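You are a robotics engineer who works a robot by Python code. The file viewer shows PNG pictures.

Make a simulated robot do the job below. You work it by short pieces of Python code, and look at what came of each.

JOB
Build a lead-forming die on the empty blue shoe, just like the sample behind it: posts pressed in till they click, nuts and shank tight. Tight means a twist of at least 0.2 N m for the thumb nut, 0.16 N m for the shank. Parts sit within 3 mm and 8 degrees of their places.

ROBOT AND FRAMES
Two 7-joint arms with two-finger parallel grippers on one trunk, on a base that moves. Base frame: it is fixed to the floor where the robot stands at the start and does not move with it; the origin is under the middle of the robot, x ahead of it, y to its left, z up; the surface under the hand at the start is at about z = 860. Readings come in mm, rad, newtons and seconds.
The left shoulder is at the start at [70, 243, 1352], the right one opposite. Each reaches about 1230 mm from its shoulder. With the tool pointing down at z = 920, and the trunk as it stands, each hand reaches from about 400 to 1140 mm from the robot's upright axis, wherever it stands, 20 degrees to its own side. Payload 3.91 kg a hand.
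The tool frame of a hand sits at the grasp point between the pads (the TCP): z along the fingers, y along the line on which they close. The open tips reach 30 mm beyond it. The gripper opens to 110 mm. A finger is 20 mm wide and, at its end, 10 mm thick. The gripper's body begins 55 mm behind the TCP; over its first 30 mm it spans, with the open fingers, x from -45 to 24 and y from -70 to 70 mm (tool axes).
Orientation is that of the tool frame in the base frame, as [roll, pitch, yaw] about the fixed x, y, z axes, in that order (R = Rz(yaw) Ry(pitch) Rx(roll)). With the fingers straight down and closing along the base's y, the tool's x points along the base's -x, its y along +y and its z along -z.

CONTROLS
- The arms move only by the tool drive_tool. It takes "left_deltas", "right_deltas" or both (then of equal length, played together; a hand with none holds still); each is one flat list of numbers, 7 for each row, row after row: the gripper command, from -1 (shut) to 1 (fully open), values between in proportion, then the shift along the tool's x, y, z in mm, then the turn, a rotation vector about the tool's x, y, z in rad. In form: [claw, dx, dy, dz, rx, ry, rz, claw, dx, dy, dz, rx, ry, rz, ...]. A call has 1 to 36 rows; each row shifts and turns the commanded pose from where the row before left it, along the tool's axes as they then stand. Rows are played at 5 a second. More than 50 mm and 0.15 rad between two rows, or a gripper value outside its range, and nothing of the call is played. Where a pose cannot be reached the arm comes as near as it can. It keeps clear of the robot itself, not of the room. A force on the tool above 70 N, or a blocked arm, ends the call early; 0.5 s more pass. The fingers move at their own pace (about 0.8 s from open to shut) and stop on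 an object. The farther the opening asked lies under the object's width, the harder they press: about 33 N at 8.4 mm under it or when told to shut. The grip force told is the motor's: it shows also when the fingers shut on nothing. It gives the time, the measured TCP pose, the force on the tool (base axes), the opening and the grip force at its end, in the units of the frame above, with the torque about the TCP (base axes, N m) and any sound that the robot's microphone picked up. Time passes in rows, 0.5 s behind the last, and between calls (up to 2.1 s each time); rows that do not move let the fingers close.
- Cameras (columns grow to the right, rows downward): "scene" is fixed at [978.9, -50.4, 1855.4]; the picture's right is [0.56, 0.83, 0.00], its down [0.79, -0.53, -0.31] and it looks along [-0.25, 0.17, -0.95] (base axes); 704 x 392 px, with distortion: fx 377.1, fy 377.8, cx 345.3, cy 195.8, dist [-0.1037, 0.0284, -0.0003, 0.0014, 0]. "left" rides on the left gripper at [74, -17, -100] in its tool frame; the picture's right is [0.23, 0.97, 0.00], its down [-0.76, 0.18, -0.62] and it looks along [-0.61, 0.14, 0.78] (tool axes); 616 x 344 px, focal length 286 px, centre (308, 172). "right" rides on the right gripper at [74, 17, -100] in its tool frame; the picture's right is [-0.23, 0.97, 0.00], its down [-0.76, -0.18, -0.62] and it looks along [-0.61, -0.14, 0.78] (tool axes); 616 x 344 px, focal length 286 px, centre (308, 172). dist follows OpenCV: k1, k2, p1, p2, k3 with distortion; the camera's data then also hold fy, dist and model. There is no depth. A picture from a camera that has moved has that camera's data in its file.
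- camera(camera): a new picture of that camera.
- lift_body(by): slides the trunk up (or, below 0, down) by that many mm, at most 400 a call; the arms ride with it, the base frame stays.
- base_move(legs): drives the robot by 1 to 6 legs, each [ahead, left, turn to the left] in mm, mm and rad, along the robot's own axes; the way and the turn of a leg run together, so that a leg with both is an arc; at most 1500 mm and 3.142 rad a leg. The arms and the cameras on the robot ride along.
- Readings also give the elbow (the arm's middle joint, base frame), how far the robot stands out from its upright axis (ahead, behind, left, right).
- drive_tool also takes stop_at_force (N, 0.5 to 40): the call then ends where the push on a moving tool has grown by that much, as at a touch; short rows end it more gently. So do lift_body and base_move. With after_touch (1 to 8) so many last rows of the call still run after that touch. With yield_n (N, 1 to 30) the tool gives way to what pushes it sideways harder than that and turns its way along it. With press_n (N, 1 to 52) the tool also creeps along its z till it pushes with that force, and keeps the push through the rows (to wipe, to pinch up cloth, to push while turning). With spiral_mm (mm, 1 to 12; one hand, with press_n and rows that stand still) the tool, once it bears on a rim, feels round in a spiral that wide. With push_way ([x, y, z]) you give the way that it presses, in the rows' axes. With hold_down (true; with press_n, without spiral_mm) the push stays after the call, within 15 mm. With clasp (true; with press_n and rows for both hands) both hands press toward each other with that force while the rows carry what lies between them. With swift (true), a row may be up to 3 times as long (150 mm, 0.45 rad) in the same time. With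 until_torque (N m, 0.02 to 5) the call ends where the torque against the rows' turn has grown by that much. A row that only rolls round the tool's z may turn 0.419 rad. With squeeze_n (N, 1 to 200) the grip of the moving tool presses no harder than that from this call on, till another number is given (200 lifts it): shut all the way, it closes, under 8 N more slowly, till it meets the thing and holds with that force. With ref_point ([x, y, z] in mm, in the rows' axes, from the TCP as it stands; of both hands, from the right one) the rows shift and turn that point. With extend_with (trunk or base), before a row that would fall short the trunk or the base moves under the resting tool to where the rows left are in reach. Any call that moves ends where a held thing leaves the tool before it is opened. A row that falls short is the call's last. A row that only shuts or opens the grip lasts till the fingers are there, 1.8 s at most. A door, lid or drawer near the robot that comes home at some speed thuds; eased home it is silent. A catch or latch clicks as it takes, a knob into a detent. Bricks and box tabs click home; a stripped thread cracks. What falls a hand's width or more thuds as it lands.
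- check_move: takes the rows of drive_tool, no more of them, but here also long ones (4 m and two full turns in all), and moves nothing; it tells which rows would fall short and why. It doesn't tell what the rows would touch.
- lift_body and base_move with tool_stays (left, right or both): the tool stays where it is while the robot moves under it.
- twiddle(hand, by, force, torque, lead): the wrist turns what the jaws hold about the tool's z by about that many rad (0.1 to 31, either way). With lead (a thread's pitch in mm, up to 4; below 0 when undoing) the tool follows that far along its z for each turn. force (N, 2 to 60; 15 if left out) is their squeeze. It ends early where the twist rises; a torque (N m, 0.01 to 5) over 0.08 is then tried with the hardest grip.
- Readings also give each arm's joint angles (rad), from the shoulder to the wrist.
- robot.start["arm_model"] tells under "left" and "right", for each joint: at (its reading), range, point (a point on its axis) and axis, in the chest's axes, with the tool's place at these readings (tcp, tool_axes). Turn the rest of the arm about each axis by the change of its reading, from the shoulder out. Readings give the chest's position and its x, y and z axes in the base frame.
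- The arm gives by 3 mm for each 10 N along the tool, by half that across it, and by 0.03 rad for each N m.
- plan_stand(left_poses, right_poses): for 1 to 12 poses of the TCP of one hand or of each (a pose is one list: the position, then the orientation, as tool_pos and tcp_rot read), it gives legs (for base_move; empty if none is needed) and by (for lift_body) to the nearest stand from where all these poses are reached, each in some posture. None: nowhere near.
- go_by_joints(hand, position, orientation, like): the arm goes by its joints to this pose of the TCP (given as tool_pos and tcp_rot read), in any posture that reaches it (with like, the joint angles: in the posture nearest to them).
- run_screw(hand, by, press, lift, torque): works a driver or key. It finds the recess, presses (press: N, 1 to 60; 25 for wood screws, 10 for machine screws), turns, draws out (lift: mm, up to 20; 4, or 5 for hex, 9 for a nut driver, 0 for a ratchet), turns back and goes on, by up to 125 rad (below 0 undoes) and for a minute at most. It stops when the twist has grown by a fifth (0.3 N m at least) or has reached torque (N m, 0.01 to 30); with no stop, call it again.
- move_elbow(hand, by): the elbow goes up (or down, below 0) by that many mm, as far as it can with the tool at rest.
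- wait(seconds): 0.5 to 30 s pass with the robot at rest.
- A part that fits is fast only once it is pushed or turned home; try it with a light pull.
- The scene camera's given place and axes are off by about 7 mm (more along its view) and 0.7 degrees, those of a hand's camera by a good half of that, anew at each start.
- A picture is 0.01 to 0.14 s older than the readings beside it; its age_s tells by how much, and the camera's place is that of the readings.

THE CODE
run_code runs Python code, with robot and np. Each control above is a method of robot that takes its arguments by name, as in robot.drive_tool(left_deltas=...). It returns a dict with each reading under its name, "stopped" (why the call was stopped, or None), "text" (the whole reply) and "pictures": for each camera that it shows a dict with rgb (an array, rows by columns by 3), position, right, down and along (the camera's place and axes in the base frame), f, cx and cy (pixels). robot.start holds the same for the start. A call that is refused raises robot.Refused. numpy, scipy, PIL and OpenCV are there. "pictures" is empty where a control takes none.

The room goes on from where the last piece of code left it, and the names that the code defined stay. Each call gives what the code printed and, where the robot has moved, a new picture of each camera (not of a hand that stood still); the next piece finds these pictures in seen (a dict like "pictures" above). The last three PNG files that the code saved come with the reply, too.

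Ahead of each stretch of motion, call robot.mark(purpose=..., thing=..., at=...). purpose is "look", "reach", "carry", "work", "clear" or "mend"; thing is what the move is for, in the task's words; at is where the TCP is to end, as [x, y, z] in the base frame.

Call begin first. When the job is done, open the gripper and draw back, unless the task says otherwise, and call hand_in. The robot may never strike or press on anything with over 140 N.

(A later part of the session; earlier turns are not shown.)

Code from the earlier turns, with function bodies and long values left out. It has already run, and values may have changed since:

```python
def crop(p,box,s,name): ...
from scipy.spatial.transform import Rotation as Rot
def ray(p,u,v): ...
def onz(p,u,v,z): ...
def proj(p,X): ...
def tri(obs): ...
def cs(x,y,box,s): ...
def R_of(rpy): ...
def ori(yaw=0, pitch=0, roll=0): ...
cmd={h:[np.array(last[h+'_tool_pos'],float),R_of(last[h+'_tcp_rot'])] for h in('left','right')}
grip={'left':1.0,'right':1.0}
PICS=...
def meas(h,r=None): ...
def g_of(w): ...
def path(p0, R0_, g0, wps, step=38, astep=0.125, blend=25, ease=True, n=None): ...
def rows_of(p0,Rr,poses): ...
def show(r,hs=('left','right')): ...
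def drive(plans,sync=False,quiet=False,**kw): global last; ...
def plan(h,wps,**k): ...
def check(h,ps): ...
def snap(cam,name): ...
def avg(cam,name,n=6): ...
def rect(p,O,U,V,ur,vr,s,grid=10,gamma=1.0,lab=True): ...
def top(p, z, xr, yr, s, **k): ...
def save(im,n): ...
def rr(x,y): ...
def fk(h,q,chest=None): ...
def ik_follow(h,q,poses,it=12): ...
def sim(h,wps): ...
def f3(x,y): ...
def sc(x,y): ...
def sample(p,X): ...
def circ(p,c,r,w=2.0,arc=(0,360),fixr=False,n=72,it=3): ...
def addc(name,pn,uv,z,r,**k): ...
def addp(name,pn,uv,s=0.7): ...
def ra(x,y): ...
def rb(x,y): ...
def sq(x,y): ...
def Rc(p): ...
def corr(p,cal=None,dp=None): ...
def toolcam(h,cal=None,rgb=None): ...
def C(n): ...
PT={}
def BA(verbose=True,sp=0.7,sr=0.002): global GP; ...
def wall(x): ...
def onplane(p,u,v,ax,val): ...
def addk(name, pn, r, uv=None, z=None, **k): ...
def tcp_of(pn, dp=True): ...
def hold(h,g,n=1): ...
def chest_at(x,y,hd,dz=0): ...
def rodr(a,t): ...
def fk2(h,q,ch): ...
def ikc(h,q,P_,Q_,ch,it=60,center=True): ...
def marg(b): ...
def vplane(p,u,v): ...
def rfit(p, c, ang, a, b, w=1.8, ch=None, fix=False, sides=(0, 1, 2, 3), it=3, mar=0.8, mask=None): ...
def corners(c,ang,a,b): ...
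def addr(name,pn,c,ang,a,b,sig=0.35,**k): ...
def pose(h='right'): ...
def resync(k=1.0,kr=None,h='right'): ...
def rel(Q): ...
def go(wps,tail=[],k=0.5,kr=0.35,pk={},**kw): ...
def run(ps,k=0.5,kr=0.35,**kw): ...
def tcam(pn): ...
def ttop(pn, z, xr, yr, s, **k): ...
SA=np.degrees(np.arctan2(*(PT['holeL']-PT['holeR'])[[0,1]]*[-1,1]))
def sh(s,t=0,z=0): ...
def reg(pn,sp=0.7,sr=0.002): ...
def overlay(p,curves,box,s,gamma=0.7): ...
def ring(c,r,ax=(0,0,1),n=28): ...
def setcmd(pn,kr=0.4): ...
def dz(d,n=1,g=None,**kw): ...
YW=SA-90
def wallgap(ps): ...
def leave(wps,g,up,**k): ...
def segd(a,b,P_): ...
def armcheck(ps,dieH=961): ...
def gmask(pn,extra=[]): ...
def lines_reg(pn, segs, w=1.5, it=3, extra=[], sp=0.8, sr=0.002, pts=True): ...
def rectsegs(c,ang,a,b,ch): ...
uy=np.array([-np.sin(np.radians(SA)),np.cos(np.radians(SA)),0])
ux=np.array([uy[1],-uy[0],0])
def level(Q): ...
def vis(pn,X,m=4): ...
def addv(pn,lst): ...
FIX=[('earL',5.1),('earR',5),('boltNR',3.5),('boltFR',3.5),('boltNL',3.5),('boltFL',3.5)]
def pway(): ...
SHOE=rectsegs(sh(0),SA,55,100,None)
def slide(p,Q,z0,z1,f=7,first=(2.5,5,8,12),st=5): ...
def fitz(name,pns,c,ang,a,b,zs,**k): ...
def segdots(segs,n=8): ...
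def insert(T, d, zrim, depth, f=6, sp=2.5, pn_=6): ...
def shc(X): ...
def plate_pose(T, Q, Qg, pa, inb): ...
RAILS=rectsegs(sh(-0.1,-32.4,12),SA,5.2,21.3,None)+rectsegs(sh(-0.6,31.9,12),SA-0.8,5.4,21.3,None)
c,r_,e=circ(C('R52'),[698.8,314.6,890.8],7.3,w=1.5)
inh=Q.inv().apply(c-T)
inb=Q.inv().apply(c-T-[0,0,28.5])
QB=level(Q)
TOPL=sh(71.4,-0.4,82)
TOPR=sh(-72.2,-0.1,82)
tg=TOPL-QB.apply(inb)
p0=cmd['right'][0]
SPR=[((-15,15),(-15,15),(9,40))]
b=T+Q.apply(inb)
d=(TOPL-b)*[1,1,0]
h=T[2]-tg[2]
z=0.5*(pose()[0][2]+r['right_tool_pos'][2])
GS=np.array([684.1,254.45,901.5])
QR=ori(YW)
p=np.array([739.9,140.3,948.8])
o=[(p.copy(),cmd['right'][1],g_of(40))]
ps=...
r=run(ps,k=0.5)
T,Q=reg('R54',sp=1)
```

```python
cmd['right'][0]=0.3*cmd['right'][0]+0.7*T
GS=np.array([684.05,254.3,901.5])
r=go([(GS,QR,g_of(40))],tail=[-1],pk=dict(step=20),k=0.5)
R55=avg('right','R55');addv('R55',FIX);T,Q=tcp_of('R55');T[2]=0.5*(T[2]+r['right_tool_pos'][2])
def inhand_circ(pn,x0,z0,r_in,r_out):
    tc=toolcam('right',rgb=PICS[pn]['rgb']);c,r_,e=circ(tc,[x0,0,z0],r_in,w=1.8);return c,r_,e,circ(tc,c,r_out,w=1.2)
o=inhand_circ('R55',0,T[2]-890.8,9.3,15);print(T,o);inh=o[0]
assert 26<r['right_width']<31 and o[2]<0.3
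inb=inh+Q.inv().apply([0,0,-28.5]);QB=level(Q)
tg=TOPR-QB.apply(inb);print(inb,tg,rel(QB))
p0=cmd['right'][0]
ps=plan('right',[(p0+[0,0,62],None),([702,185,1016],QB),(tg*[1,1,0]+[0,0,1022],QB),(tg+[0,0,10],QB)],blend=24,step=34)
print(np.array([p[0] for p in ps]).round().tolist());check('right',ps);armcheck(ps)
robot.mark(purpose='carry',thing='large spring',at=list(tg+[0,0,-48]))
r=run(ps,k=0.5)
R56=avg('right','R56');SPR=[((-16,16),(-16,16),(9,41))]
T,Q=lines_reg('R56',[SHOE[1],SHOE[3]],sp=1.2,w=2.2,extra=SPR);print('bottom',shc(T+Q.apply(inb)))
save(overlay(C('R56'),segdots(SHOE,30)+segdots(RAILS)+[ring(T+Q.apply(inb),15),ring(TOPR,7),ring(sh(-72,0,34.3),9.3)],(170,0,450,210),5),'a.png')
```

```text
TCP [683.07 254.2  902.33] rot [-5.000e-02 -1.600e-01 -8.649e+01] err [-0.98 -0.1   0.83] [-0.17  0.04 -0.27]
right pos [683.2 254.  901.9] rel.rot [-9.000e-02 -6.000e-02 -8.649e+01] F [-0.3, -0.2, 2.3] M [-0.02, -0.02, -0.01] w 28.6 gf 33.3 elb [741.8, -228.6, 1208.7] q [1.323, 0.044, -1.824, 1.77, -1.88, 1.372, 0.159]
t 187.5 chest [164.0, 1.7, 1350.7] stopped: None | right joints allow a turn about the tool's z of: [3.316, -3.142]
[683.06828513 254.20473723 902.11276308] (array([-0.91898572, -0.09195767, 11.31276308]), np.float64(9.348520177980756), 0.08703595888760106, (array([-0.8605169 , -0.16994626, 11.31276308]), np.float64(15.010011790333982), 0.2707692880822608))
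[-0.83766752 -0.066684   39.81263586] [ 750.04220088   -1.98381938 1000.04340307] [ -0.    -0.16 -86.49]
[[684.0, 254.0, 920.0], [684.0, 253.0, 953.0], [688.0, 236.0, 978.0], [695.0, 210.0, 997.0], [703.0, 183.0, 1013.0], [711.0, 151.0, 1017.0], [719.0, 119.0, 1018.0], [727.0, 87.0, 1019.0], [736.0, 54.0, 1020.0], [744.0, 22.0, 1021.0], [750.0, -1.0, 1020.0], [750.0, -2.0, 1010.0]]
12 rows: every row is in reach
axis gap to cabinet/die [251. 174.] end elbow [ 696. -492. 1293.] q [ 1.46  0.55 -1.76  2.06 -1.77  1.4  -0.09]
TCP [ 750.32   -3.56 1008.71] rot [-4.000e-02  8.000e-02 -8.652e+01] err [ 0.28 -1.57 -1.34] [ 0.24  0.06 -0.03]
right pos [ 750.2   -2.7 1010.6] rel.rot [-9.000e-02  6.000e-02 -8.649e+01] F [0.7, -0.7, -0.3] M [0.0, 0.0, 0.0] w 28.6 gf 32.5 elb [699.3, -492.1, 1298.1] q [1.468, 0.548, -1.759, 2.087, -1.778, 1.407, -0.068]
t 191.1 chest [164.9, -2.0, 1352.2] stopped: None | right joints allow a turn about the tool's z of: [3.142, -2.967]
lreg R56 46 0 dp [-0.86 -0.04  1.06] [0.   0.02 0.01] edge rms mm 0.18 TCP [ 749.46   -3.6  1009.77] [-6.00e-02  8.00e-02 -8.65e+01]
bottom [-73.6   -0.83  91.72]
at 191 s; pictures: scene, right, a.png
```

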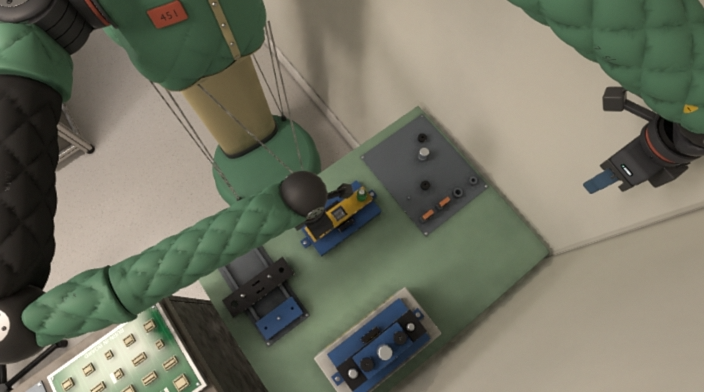

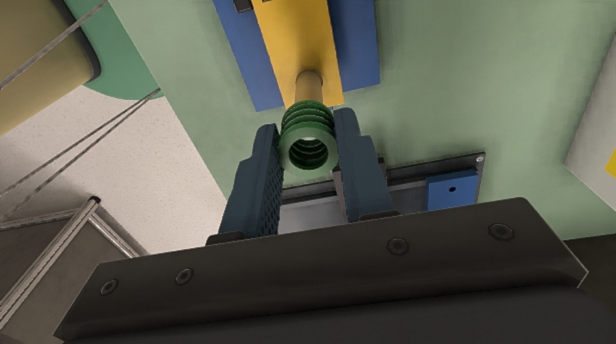

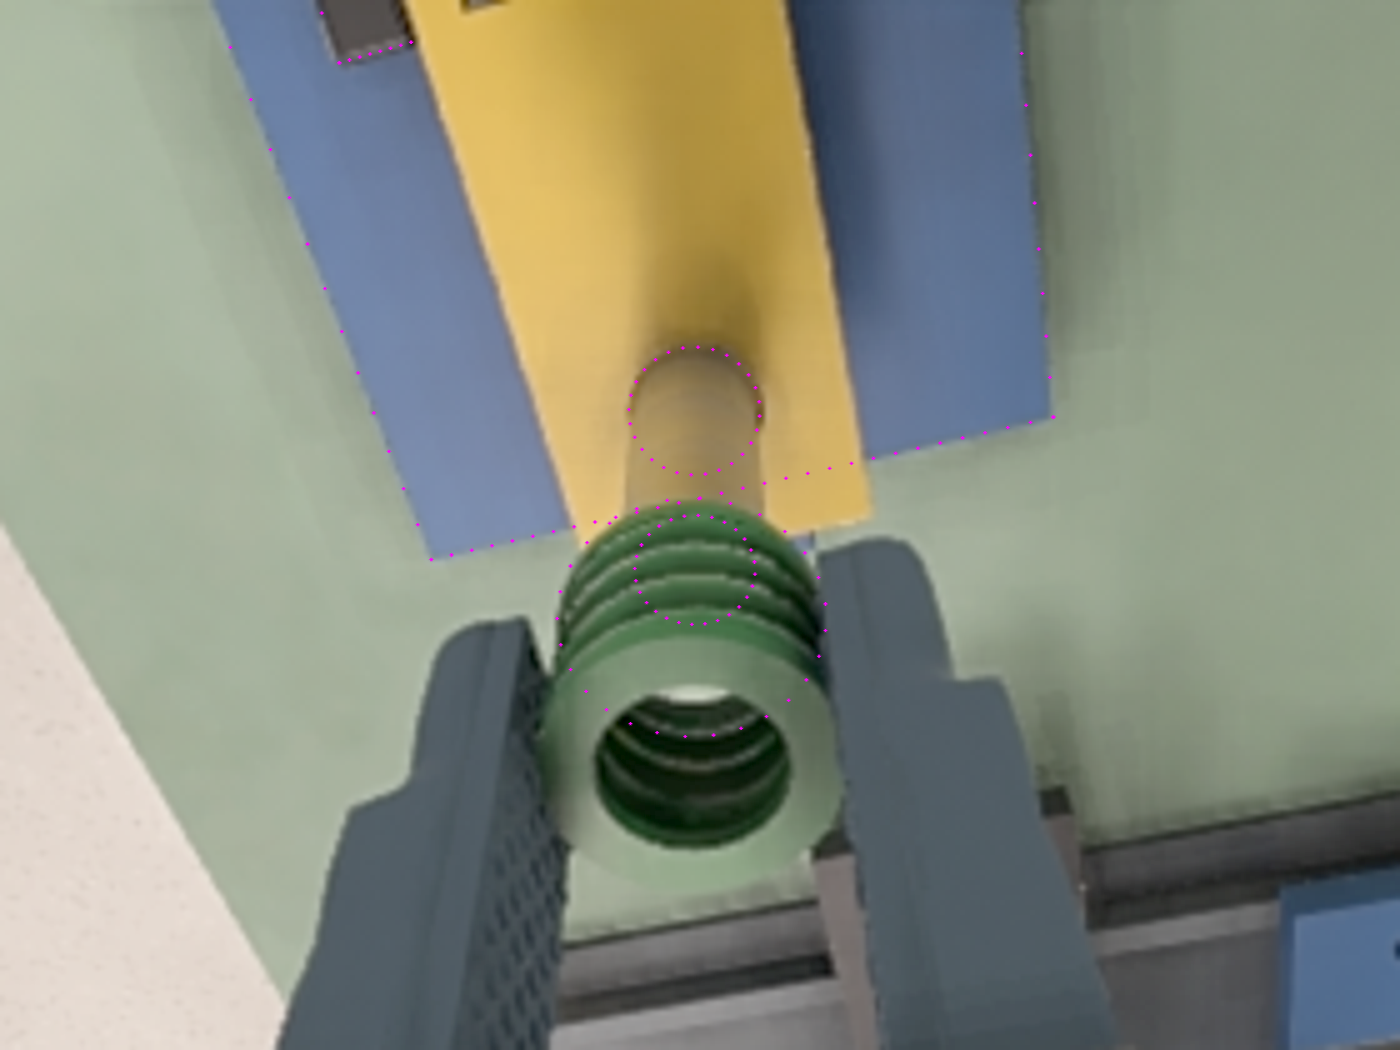

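```python
addp('shoeNR','R56',cs(431,560,(170,0),5),0.35);addp('shoeFR','R56',cs(1052,417,(170,0),5),0.35)
T,Q=lines_reg('R56',[SHOE[1],SHOE[3]],sp=1.2,w=2.2,extra=SPR);b=T+Q.apply(inb);print('bottom',shc(b))
d=(TOPR-b)*[1,1,0];print(d)
robot.mark(purpose='work',thing='large spring',at=list(tg+[0,0,-47.5]))
cmd['right'][0]=T.copy();h=T[2]-tg[2]
r=slide(T+0.85*d,cmd['right'][1],T[2],tg[2]-47.5-2,f=7,first=(h*0.4,h-2.5,h,h+2.5,h+6))
z=0.5*(pose()[0][2]+r['right_tool_pos'][2]);print('depth',tg[2]-z)
```

```text
lreg R56 46 2 dp [-0.86 -0.02  1.09] [0.   0.01 0.02] edge rms mm 0.18 TCP [ 749.46   -3.58 1009.79] [-5.00e-02  8.00e-02 -8.65e+01]
bottom [-73.58  -0.82  91.75]
[ 0.6254176   1.42492932 -0.        ]
TCP [750.56  -2.58 951.78] rot [-8.000e-02 -4.000e-02 -8.652e+01] err [ 0.57 -0.21  1.23] [ 0.03  0.07 -0.02]
right pos [752.   -2.1 950.9] rel.rot [-9.000e-02  6.000e-02 -8.644e+01] F [-1.2, 0.3, 1.3] M [-0.01, -0.01, 0.01] w 28.6 gf 33.0 elb [698.5, -487.0, 1267.8] q [1.417, 0.532, -1.81, 2.046, -1.848, 1.354, -0.073]
t 194.7 chest [164.8, -2.3, 1346.5] stopped: stopped in row 14 (right hand): the force on the tool changed by as much as was asked; the commanded pose now lies on the row's line, as far along as the tool got | right joints allow a turn about the tool's z of: [3.316, -2.967] / stopped in row 14 (right hand): the force on the tool changed by as much as was asked; the commanded pose now lies on the row's line, as far along as the tool got
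depth 48.70467952706599
at 195 s; pictures: scene, right
```

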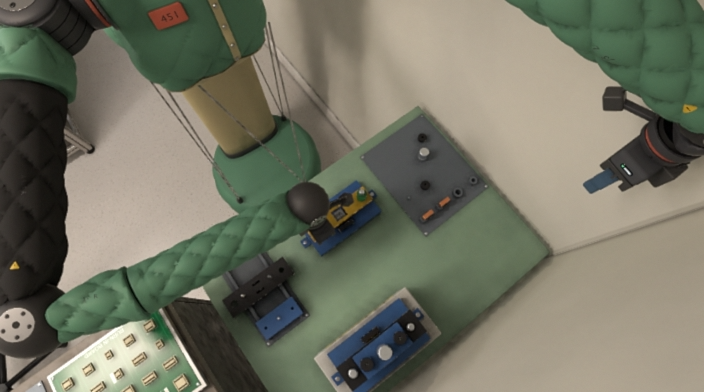

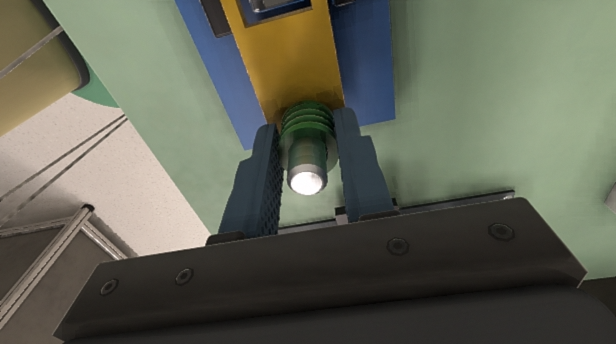

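```python
KC=(PT['blkL']+PT['blkR'])/2;dd=PT['blkL']-PT['blkR'];KA=np.degrees(np.arctan2(-dd[0],dd[1]));print(KC,KA,np.linalg.norm(dd))
GK=np.array([KC[0],KC[1],899.0]);QR=ori(KA-90)
p=np.array([750.4,-2.4,951.8]);cmd['right']=[p.copy(),cmd['right'][1]]
o=[(p.copy(),cmd['right'][1],g_of(44))]
ps=path(p,cmd['right'][1],g_of(44),[(p-34*uy+[0,0,16],QR,g_of(50)),(GK+[-2,12,66],QR,g_of(66)),(GK+[0,0,42],QR,g_of(66))],blend=12,step=32)
print(np.array([p[0] for p in ps]).round().tolist());check('right',o+ps);armcheck(ps)
robot.mark(purpose='clear',thing='large spring',at=list(p-34*uy+[0,0,16]))
run(o,k=0.3,kr=0)
robot.mark(purpose='reach',thing='black plate',at=list(GK))
r=run(ps,k=0.5)
R57=avg('right','R57');addv('R57',[('rkNR',3.4),('rkNL',3.4),('rkFR',3.4),('rkFL',3.4),('blkR',9.2),('capR',3.2),('capL',3.2)]);T,Q=reg('R57',sp=1)
save(top(C('R57'),KC[2],(750,915),(-320,-130),7,grid=10,gamma=0.6),'a.png')
```

```text
[ 788.38652458 -203.39527016  882.31632482] 3.6917573885902617 143.66210296040674
[[751.0, -17.0, 959.0], [754.0, -44.0, 967.0], [760.0, -72.0, 967.0], [767.0, -101.0, 967.0], [773.0, -129.0, 966.0], [779.0, -158.0, 966.0], [785.0, -186.0, 964.0], [788.0, -199.0, 950.0], [788.0, -203.0, 941.0]]
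10 rows: every row is in reach
axis gap to cabinet/die [176. 191.] end elbow [ 590. -637. 1291.] q [ 1.44  0.88 -1.85  2.04 -1.83  1.27 -0.42]
TCP [750.08  -2.18 951.42] rot [-1.200e-01  2.000e-02 -8.652e+01] err [-0.32  0.22 -0.38] [ 0.05  0.04 -0.  ]
right pos [751.5  -1.7 950.6] rel.rot [ -0.21   0.17 -86.44] F [-0.4, 0.1, 0.6] M [-0.01, 0.01, -0.02] w 43.9 gf 0.2 elb [698.5, -487.0, 1267.8] q [1.415, 0.532, -1.81, 2.046, -1.848, 1.353, -0.072]
t 195.5 chest [165.0, -2.4, 1346.5] stopped: None | right joints allow a turn about the tool's z of: [3.316, -2.967]
TCP [ 789.24 -202.72  941.59] rot [ 1.100e-01 -2.000e-02 -8.648e+01] err [0.86 0.67 0.59] [-0.01 -0.11 -0.17]
right pos [ 789.  -200.8  939.7] rel.rot [ 3.000e-02  6.000e-02 -8.638e+01] F [0.0, 0.7, -0.4] M [0.01, 0.02, 0.02] w 65.7 gf 0.1 elb [588.3, -638.2, 1288.2] q [1.438, 0.881, -1.848, 2.066, -1.847, 1.279, -0.396]
t 197.7 chest [164.5, -4.2, 1348.7] stopped: None | right joints allow a turn about the tool's z of: [3.491, -2.618]
skip rkFR [ 921.1 -254.1  862.9] 4.52 0.32
skip blkR [ 793.  -276.9  882.3] 9.33 0.46
reg R57 2 dp [-0.36  0.95 -1.15] [0.02 0.05 0.11] rms 0.08 TCP [ 788.89 -201.77  940.43] [ 6.000e-02  1.000e-02 -8.637e+01]
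at 198 s; pictures: scene, right, a.png
```

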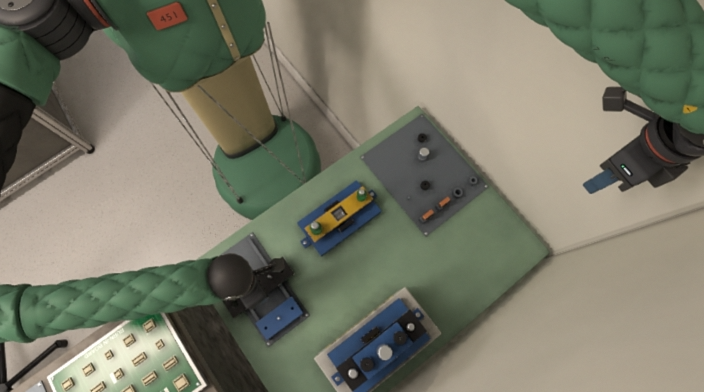

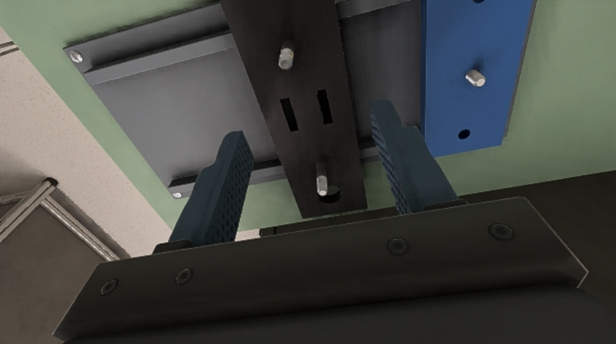

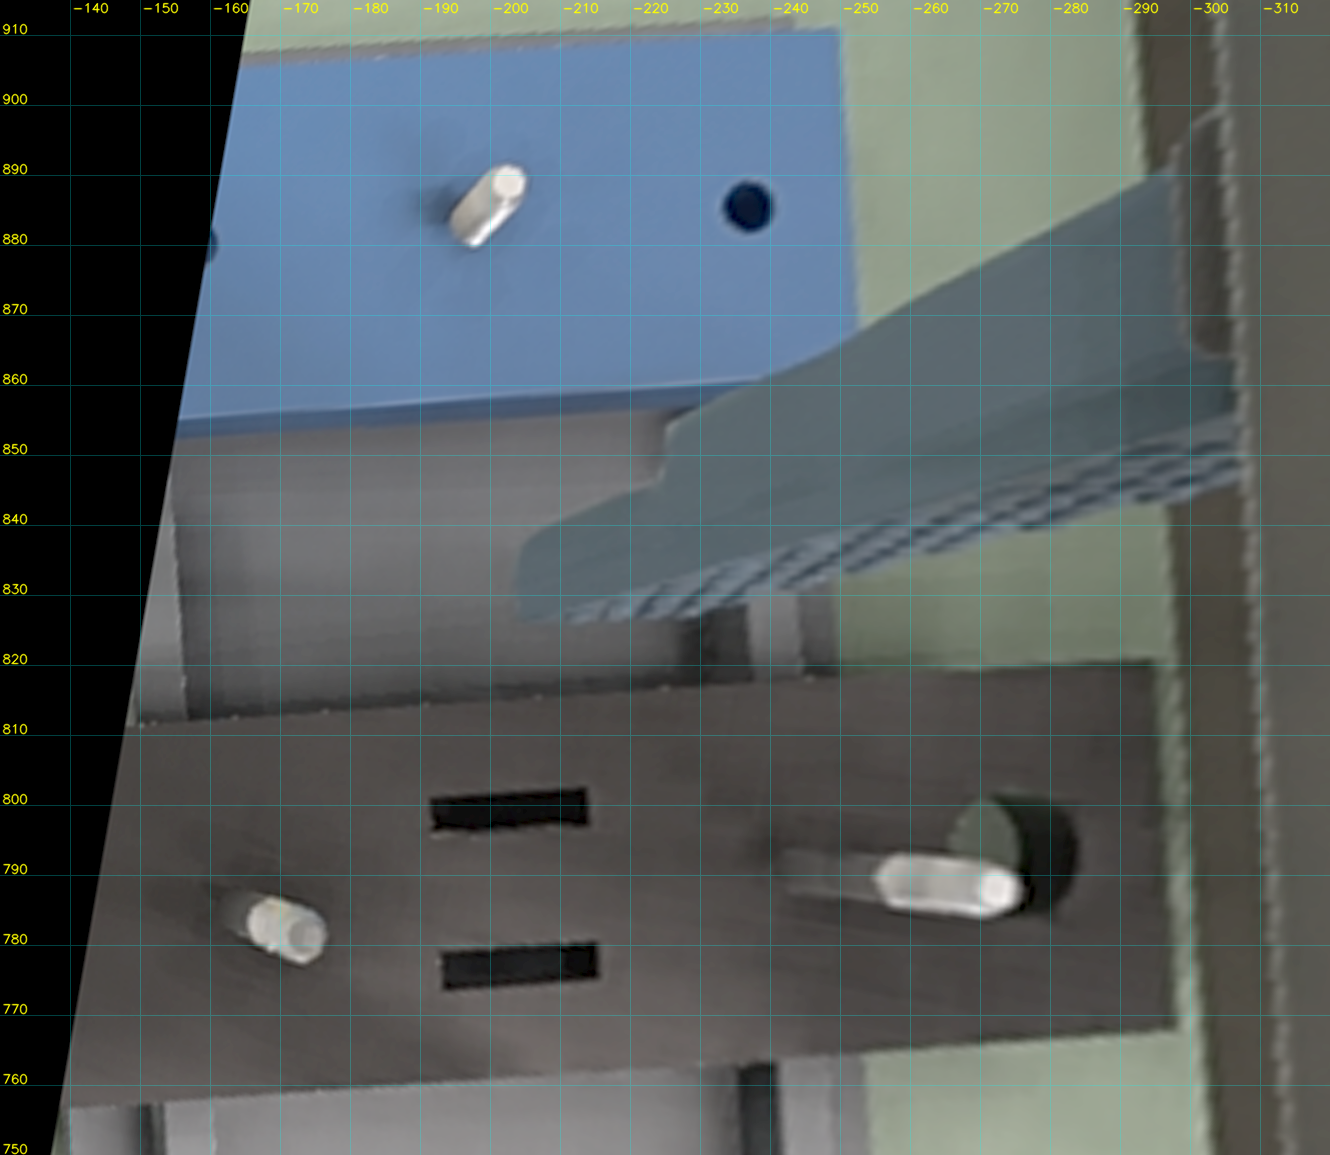

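```python
cmd['right'][0]=0.3*cmd['right'][0]+0.7*T
GK=np.array([788.3,-203.4,899.0]);QR=ori(3.75-90)
r=go([(GK,QR,g_of(64))],tail=[-1],pk=dict(step=21),k=0.5)
R58=avg('right','R58',10);addv('R58',[('rkNR',3.4),('rkNL',3.4),('capR',3.3)]);T,Q=reg('R58',sp=1);print(r['right_tool_pos'])
tc=toolcam('right',rgb=R58['rgb']);z0=T[2]-KC[2]
for z in(z0,):
    print(z,rfit(tc,[0,0,z],0,93,27,sides=(1,3),mask=gmask('R58'),w=2,mar=0.6))
    for y in(11,-11):print(rfit(tc,[0,y,z],0,11.3,2.5,w=1.6))
save(ttop('R58',z0,(-70,65),(-40,40),9,grid=5,gamma=0.55),'a.png')
```

```text
TCP [ 788.37 -203.79  899.14] rot [-3.000e-02  1.300e-01 -8.641e+01] err [ 0.07 -0.39  0.14] [ 0.13  0.04 -0.16]
right pos [ 789.  -202.7  899. ] rel.rot [ 3.000e-02  1.700e-01 -8.638e+01] F [-1.2, 1.2, 1.9] M [-0.08, -0.28, 0.03] w 53.7 gf 32.8 elb [591.5, -628.2, 1269.4] q [1.382, 0.867, -1.862, 2.028, -1.894, 1.239, -0.4]
t 199.6 chest [163.1, -2.0, 1349.1] stopped: None | right joints allow a turn about the tool's z of: [3.491, -2.618]
skip rkNR [ 663.2 -269.9  862.9] 5.16 0.22
reg R58 2 dp [-0.22  1.41  0.05] [0.02 0.07 0.09] rms 0.06 TCP [ 788.15 -202.38  899.19] [ -0.1    0.16 -86.32]
[789.0, -202.7, 899.0]
16.871146547052945 (array([1.15120236e-03, 8.02656861e-02, 1.68711465e+01]), np.float64(-0.2596423007273027), np.float64(93.0), np.float64(26.972692601590673), 0.08810576408023385)
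(array([-1.44132431, 11.28892031, 16.87114655]), np.float64(0.24273011901901279), np.float64(11.204705136951628), np.float64(2.3960474043010054), 0.08306876465414204)
(array([ -1.37101813, -11.073616  ,  16.87114655]), np.float64(0.16725540125153812), np.float64(11.206167980991278), np.float64(2.790533025220754), 0.09232039505913905)
at 200 s; pictures: scene, right, a.png
```

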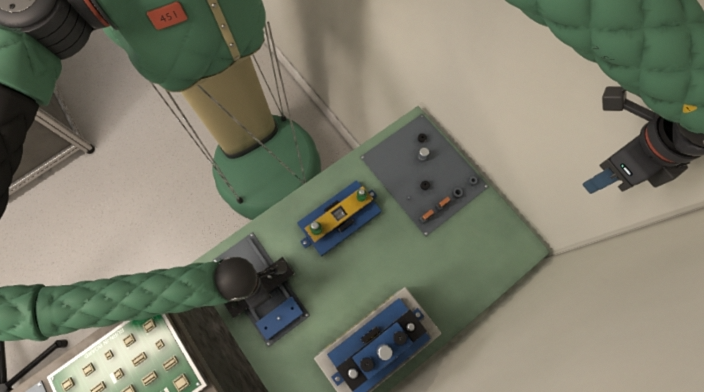

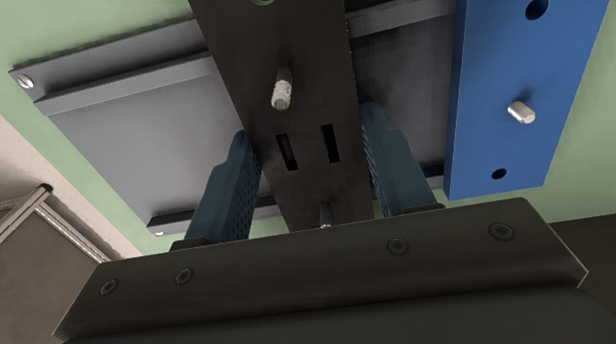

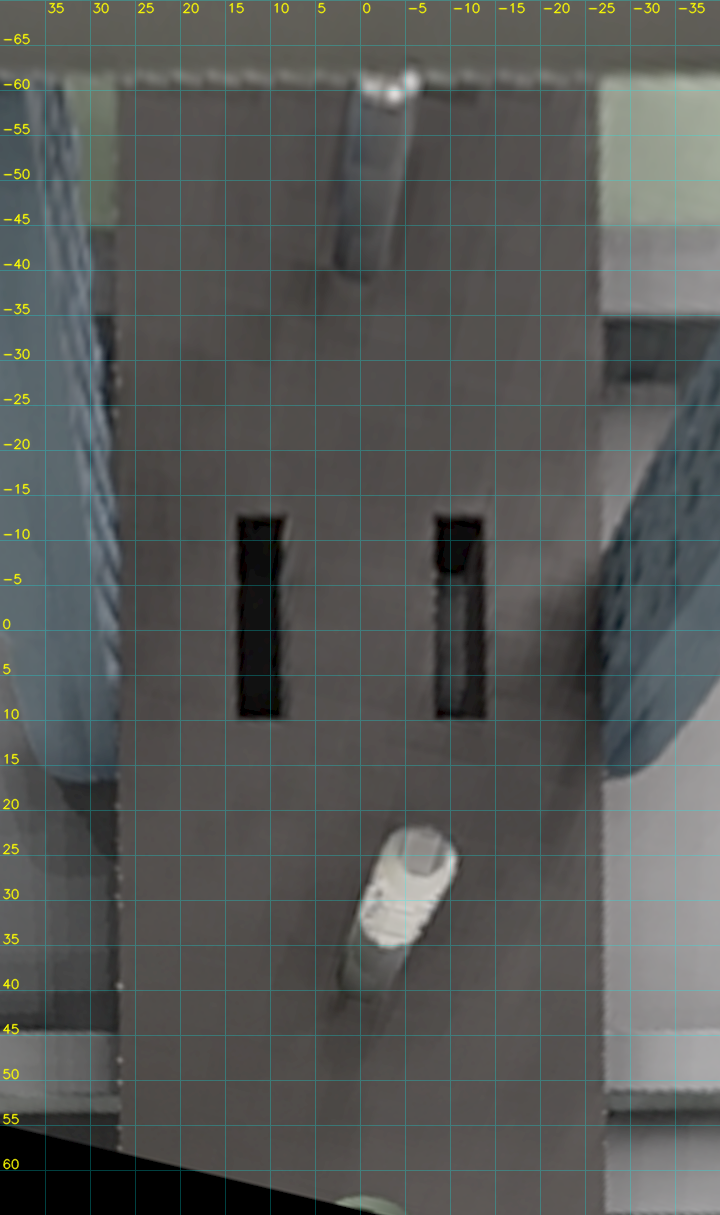

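```python
print(cmd, grip, T, rel(Q))
```

```text
{'left': [array([1023.1,  394.2, 1341.9]), Rotation.from_matrix(array([[-9.99996639e-01, -2.59262334e-03,  1.19071046e-05],
                            [-2.59265069e-03,  9.99986093e-01, -4.59262201e-03],
                            [ 0.00000000e+00, -4.59263744e-03, -9.99989454e-01]]))], 'right': [array([ 788.33394033, -203.59679321,  899.07103055]), Rotation.from_matrix(array([[-6.44244139e-02,  9.97922557e-01, -2.55163752e-04],
                            [ 9.97922269e-01,  6.44245960e-02,  7.85081046e-04],
                            [ 7.99888906e-04, -2.04055205e-04, -9.99999659e-01]]))]} {'left': -0.2727272727272727, 'right': -1} [ 788.15373504 -202.3803528   899.18747137] [ -0.1    0.16 -86.32]
at 200 s; pictures: none, as the robot has not moved
```

```python
Qg=Q;Tg=T.copy();pa=3.72
cen=np.array([788.4,-203.4,872.3])
inb=np.array([-1.3,0.1,26.9]);print('inb from map',Qg.inv().apply(cen-Tg))
QB=Rot.from_euler('z',SA-pa,degrees=True)*level(Qg)
tgt=sh(-0.4,-0.2,82+10)-QB.apply(inb);print(tgt,rel(QB))
p0=cmd['right'][0]
ps=plan('right',[(p0+[0,0,25],None),(np.array([p0[0]-4,p0[1]+12,1016]),None),(np.array([tgt[0],tgt[1]-25,1016]),QB),(tgt,QB)],step=34,blend=30)
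check('right',ps);armcheck(ps)
for p,q,g in ps: print(p.round(0),end=' ')
```

```text
inb from map [-1.10616873  0.22749337 26.88421621]
[745.02070941  69.91782384 997.13674181] [ -0.     0.16 -86.26]
13 rows: every row is in reach
axis gap to cabinet/die [157. 227.] end elbow [ 730. -418. 1281.] q [ 1.45  0.4  -1.76  1.98 -1.77  1.4  -0.03]
[ 788. -204.  917.] [ 787. -200.  951.] [ 786. -196.  984.] [ 783. -185. 1009.] [ 779. -158. 1016.] [ 773. -125. 1016.] [ 768.  -92. 1016.] [ 762.  -59. 1016.] [ 757.  -26. 1016.] [ 751.    7. 1016.] [ 746.   39. 1015.] [ 745.   61. 1004.] [745.  70. 997.]
at 200 s; pictures: scene
```

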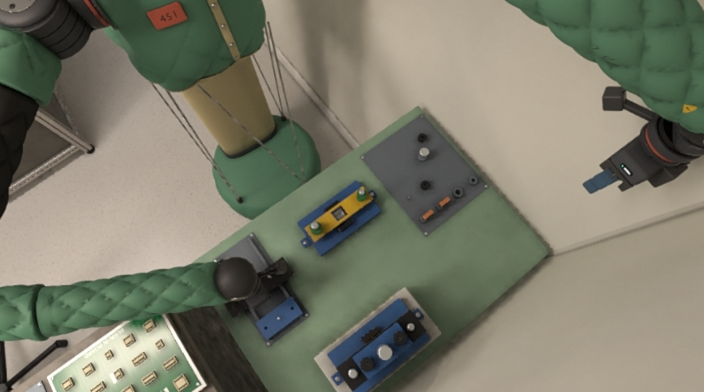

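```python
robot.mark(purpose='carry',thing='black punch plate',at=[float(v) for v in tgt])
r=run(ps,k=0.5)
p=avg('right','R59');T,Q=tcp_of('R59')
p=C('R59')
save(overlay(p,segdots([SHOE[1],SHOE[3]],20)+[ring(PT['earL'],5),ring(PT['earR'],5),ring(TOPL,5),ring(TOPR,6)]+[np.array([PT[k] for k in ('shoeNL','shoeNR','shoeFL','shoeFR')])],(0,0,616,344),2.2),'a.png')
crop(p,(0,0,616,344),2.2,'b.png')
```

```text
TCP [745.62  69.78 997.16] rot [-1.000e-02 -5.000e-02 -8.634e+01] err [ 0.6  -0.14  0.03] [-0.2  -0.   -0.08]
right pos [744.9  70.8 998.2] rel.rot [ -0.09   0.17 -86.38] F [-0.3, 0.0, -9.1] M [-0.01, 0.01, -0.02] w 53.7 gf 33.5 elb [728.2, -423.2, 1286.5] q [1.463, 0.403, -1.768, 2.016, -1.775, 1.4, 0.007]
t 202.7 chest [165.0, -1.2, 1348.4] stopped: None | right joints allow a turn about the tool's z of: [3.316, -2.967]
at 203 s; pictures: scene, right, a.png, b.png
```

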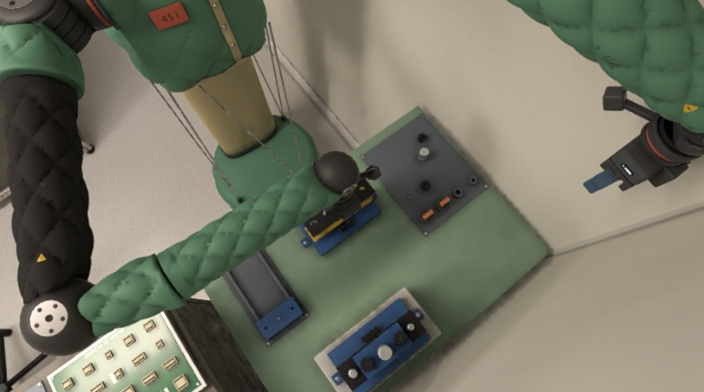

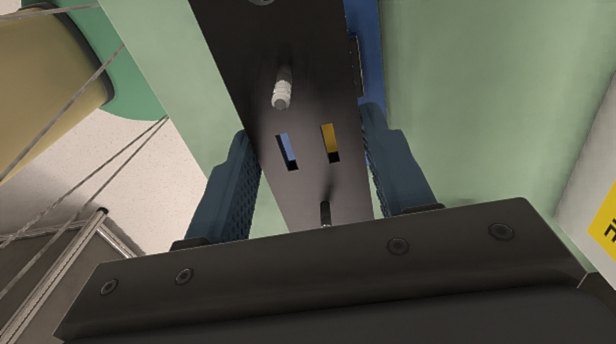

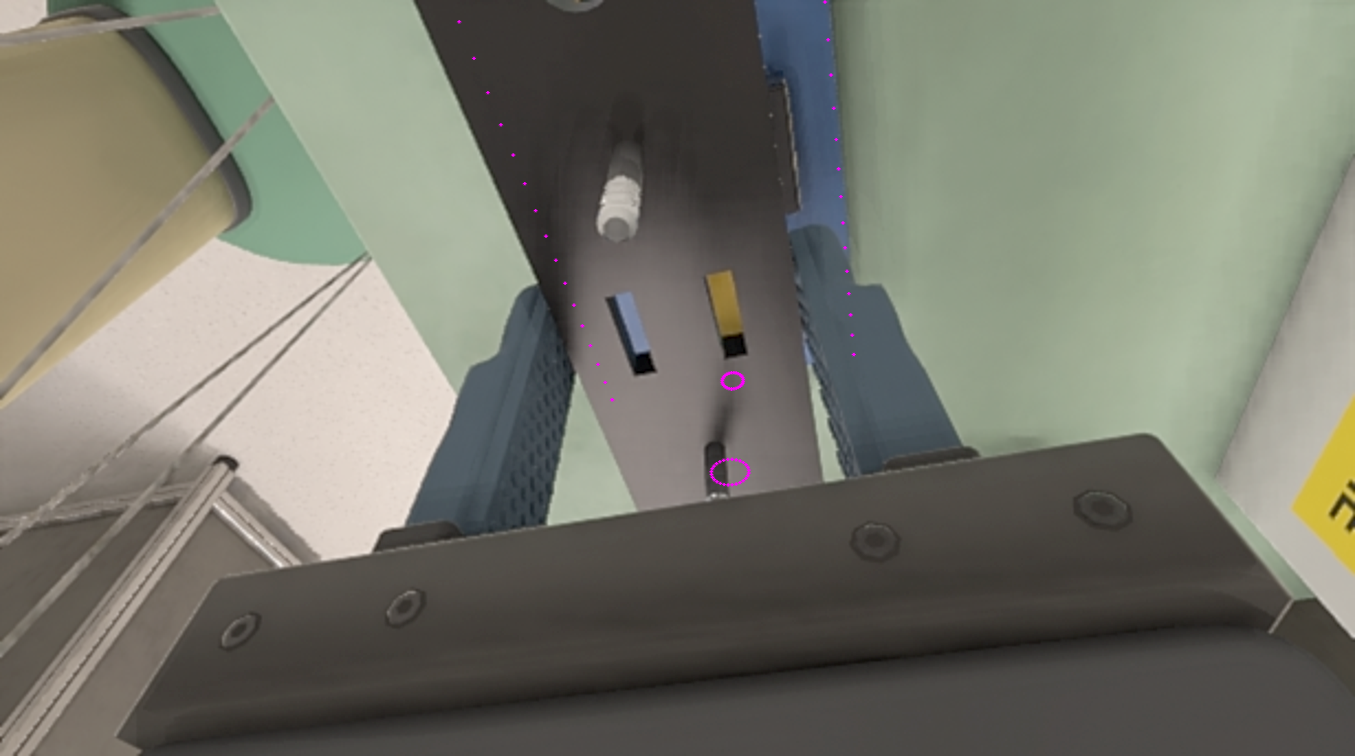

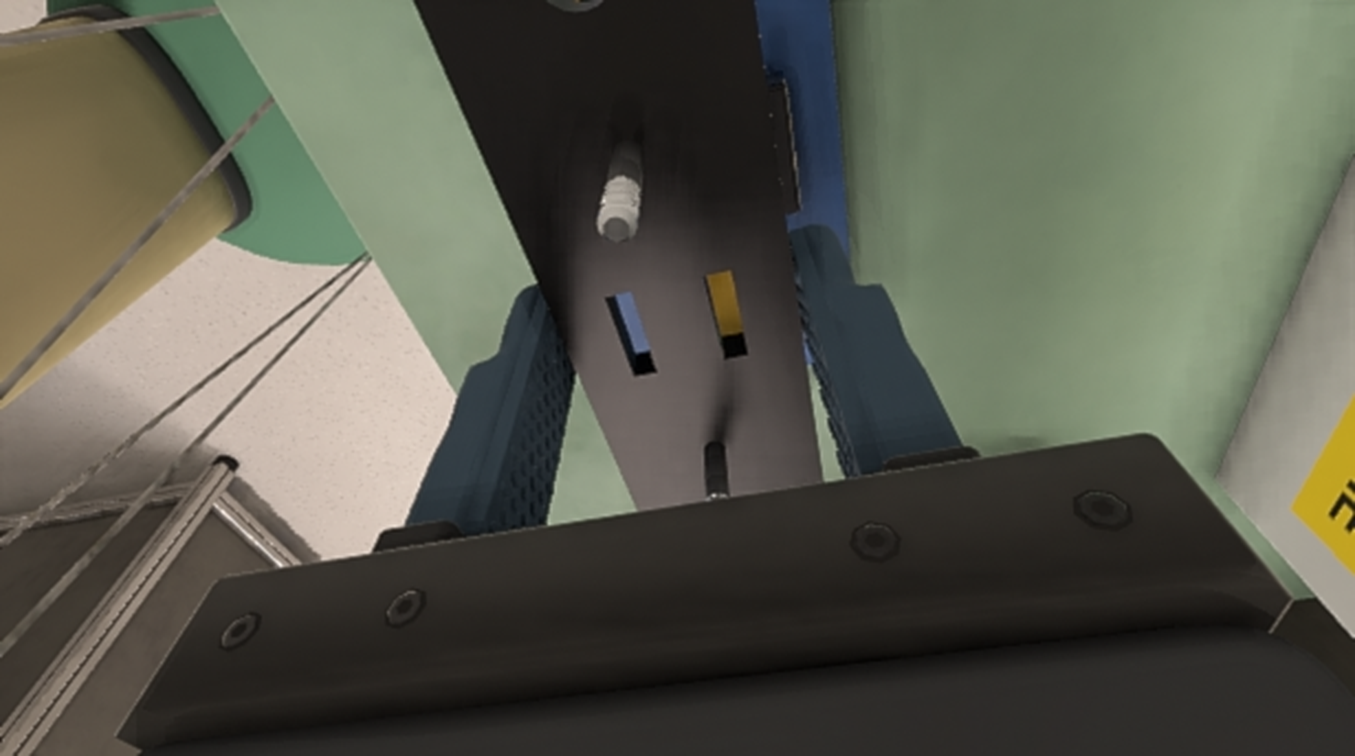

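```python
BLK=[((-96,96),(-27.5,27.5),(16,27.5))]
print(np.abs(PICS['R59']['rgb'].astype(int)-PICS['R58']['rgb']).mean())
T,Q=lines_reg('R59',[SHOE[3]],sp=1.2,w=3,extra=BLK)
p=C('R59')
print(plate_pose(T,Q,Qg,pa,inb))
hole=T+Q.apply([inb[0]+72,inb[1],16.9])
box=(220,0,400,110)
save(overlay(p,segdots([SHOE[3]]+RAILS[4:],20)+[ring(TOPL,5,n=40),ring(TOPL,4,n=20),ring(hole,6.5,n=40)],box,7,gamma=0.55),'a.png')
save(overlay(p,[],box,7,gamma=0.55),'b.png')
a=ttop('R58',16.9,(-60,85),(-35,35),6);b=ttop('R59',16.9,(-60,85),(-35,35),6)
save(np.hstack([a,b]),'c.png')
```

```text
28.664384186549885
lreg R59 25 0 dp [-2.11 -0.03 -0.13] [ 0.    0.01 -0.02] edge rms mm 0.3 TCP [743.5   69.75 997.04] [-2.000e-02 -4.000e-02 -8.636e+01]
(array([-0.56, -1.74, 91.9 ]), np.float64(-0.1020735612104482), array([71.44, -1.61, 91.65]), array([-72.56,  -1.86,  92.15]))
at 203 s; pictures: a.png, b.png, c.png
```

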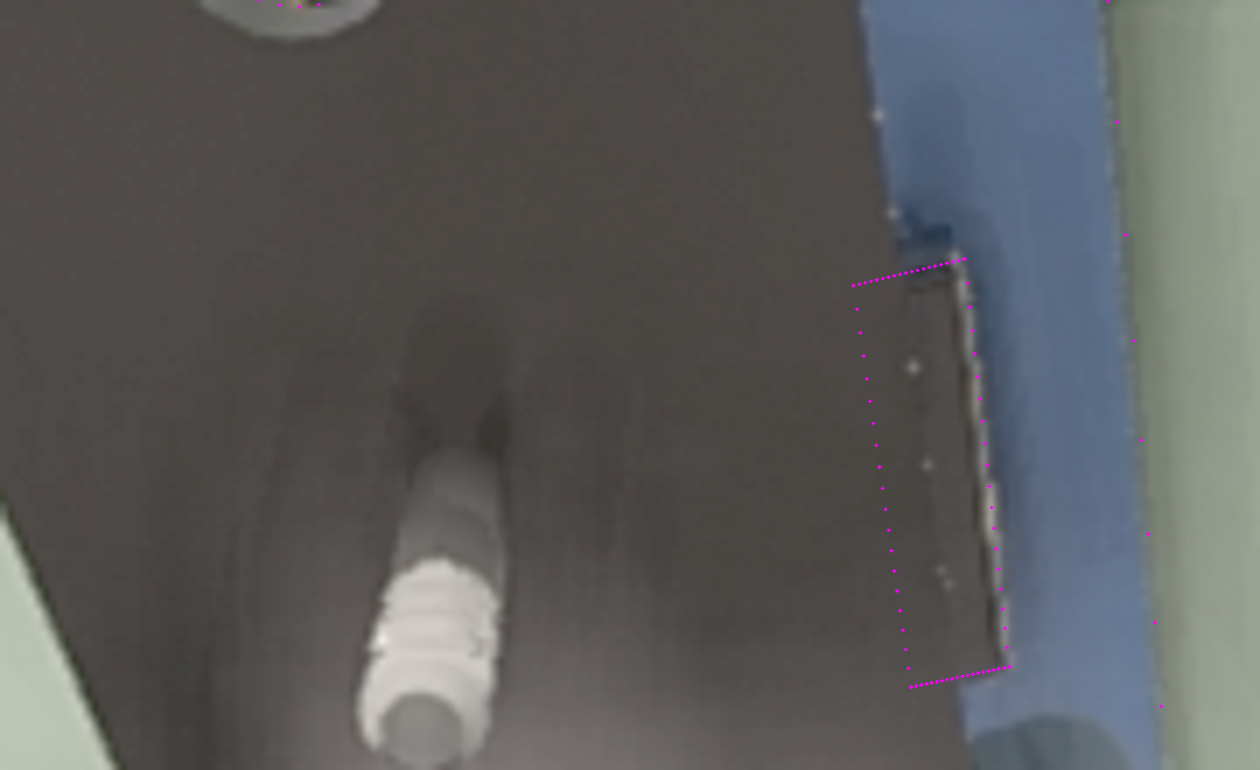

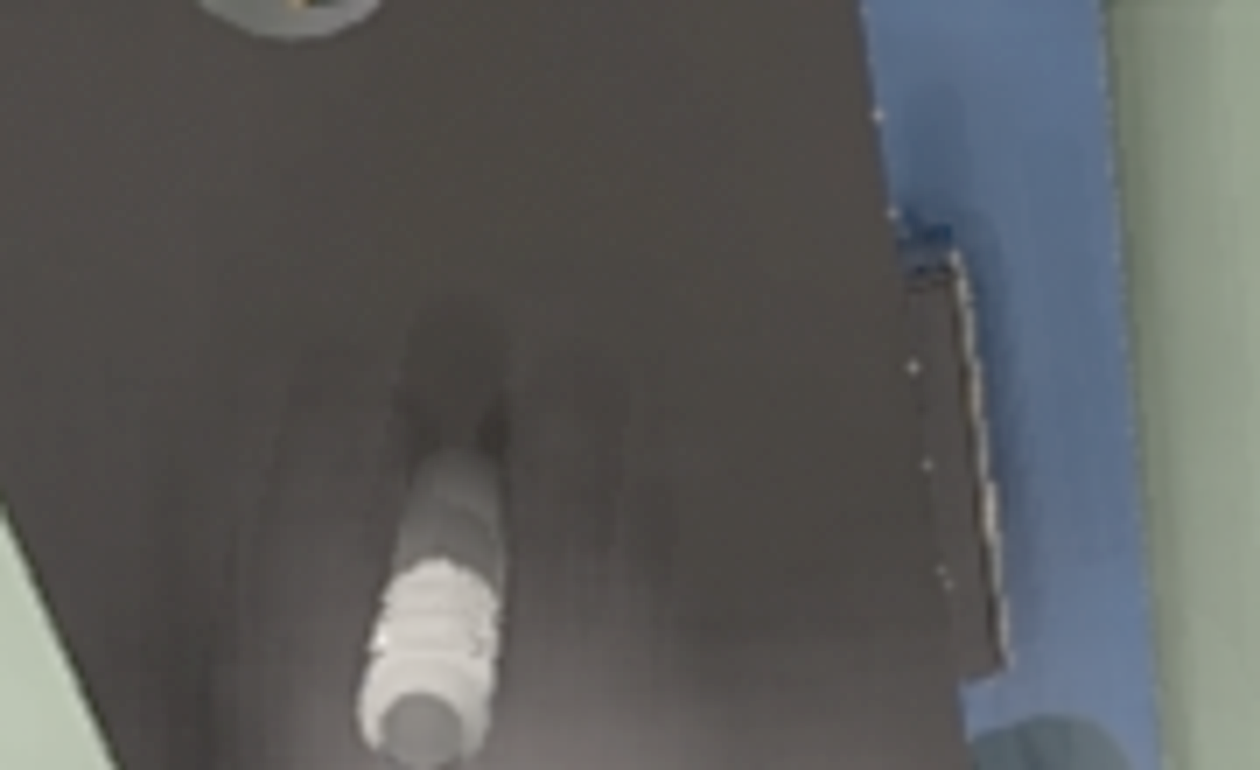

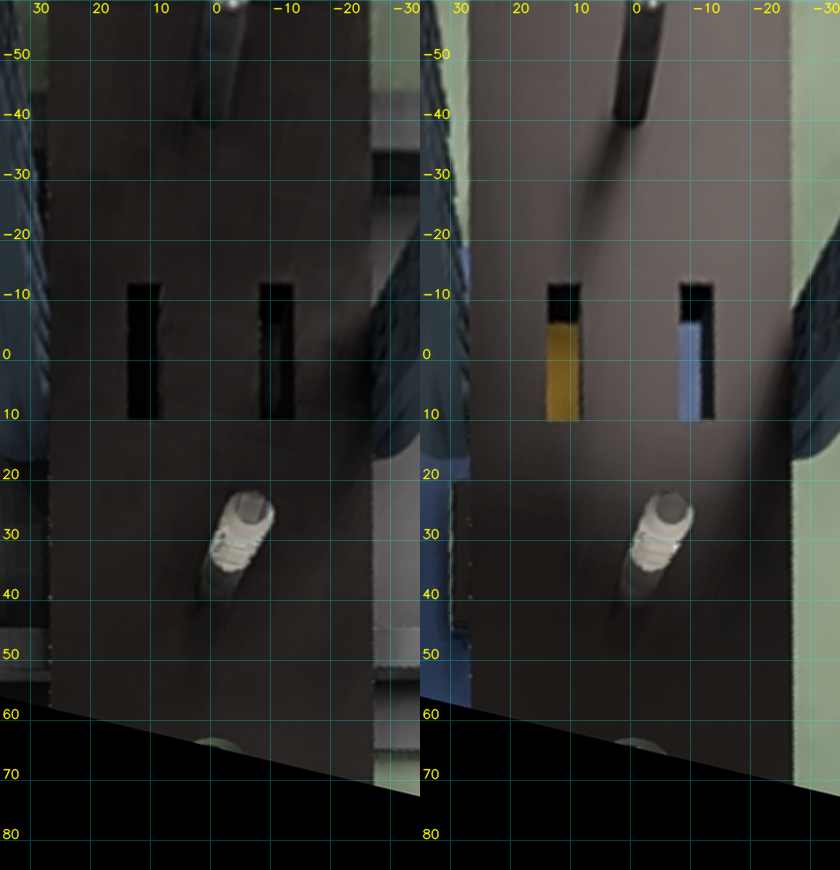

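```python
pp=plate_pose(T,Q,Qg,pa,inb)
d=0.85*((-0.4-pp[0][0])*uy+(-0.2-pp[0][1])*ux);print(d)
Qc=Rot.from_euler('z',0.05,degrees=True)*cmd['right'][1]
print(rel(cmd['right'][1]),rel(Qc))
cmd['right'][0]=T.copy()
robot.mark(purpose='carry',thing='black punch plate',at=[float(T[0]+d[0]),float(T[1]+d[1]),968.0])
r=slide(T+d,Qc,T[2],965.5,f=6,first=(3.5,7,9.5,12,15),st=3.5)
p=avg('right','R60');T,Q=lines_reg('R60',[SHOE[3]],sp=1.2,w=3,extra=BLK)
print(plate_pose(T,Q,Qg,pa,inb))
p=C('R60');save(overlay(p,segdots([SHOE[3]]+RAILS[4:],20)+[ring(TOPL,5,n=40),ring(TOPR,6,n=40)],(120,0,496,250),3.5,gamma=0.6),'a.png')
```

```text
[1.297186   0.22200336 0.        ]
[-0.000e+00  8.000e-02 -8.629e+01] [-0.000e+00  8.000e-02 -8.624e+01]
TCP [744.71  70.2  967.53] rot [-1.600e-01  2.000e-02 -8.645e+01] err [-0.09  0.23  2.03] [-0.08  0.15 -0.21]
right pos [745.9  70.8 968.4] rel.rot [-2.100e-01  6.000e-02 -8.649e+01] F [-2.5, -2.3, -6.9] M [0.03, 0.0, 0.0] w 53.7 gf 33.4 elb [725.6, -419.3, 1270.8] q [1.429, 0.398, -1.789, 1.991, -1.812, 1.379, -0.003]
t 205.5 chest [164.7, -1.5, 1348.3] stopped: stopped in row 10 (right hand): the force on the tool changed by as much as was asked; the commanded pose now lies on the row's line, as far along as the tool got | right joints allow a turn about the tool's z of: [3.142, -2.967] / stopped in row 10 (right hand): the force on the tool changed by as much as was asked; the commanded pose now lies on the row's line, as far along as the tool got
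lreg R60 26 0 dp [0.74 0.04 0.06] [ 0.   -0.01 -0.01] edge rms mm 0.29 TCP [745.45  70.24 967.59] [-1.500e-01  2.000e-02 -8.646e+01]
(array([-0.17,  0.17, 62.46]), np.float64(-0.19661997094088823), array([71.83,  0.42, 62.29]), array([-7.217e+01, -7.000e-02,  6.263e+01]))
at 205 s; pictures: scene, right, a.png
```

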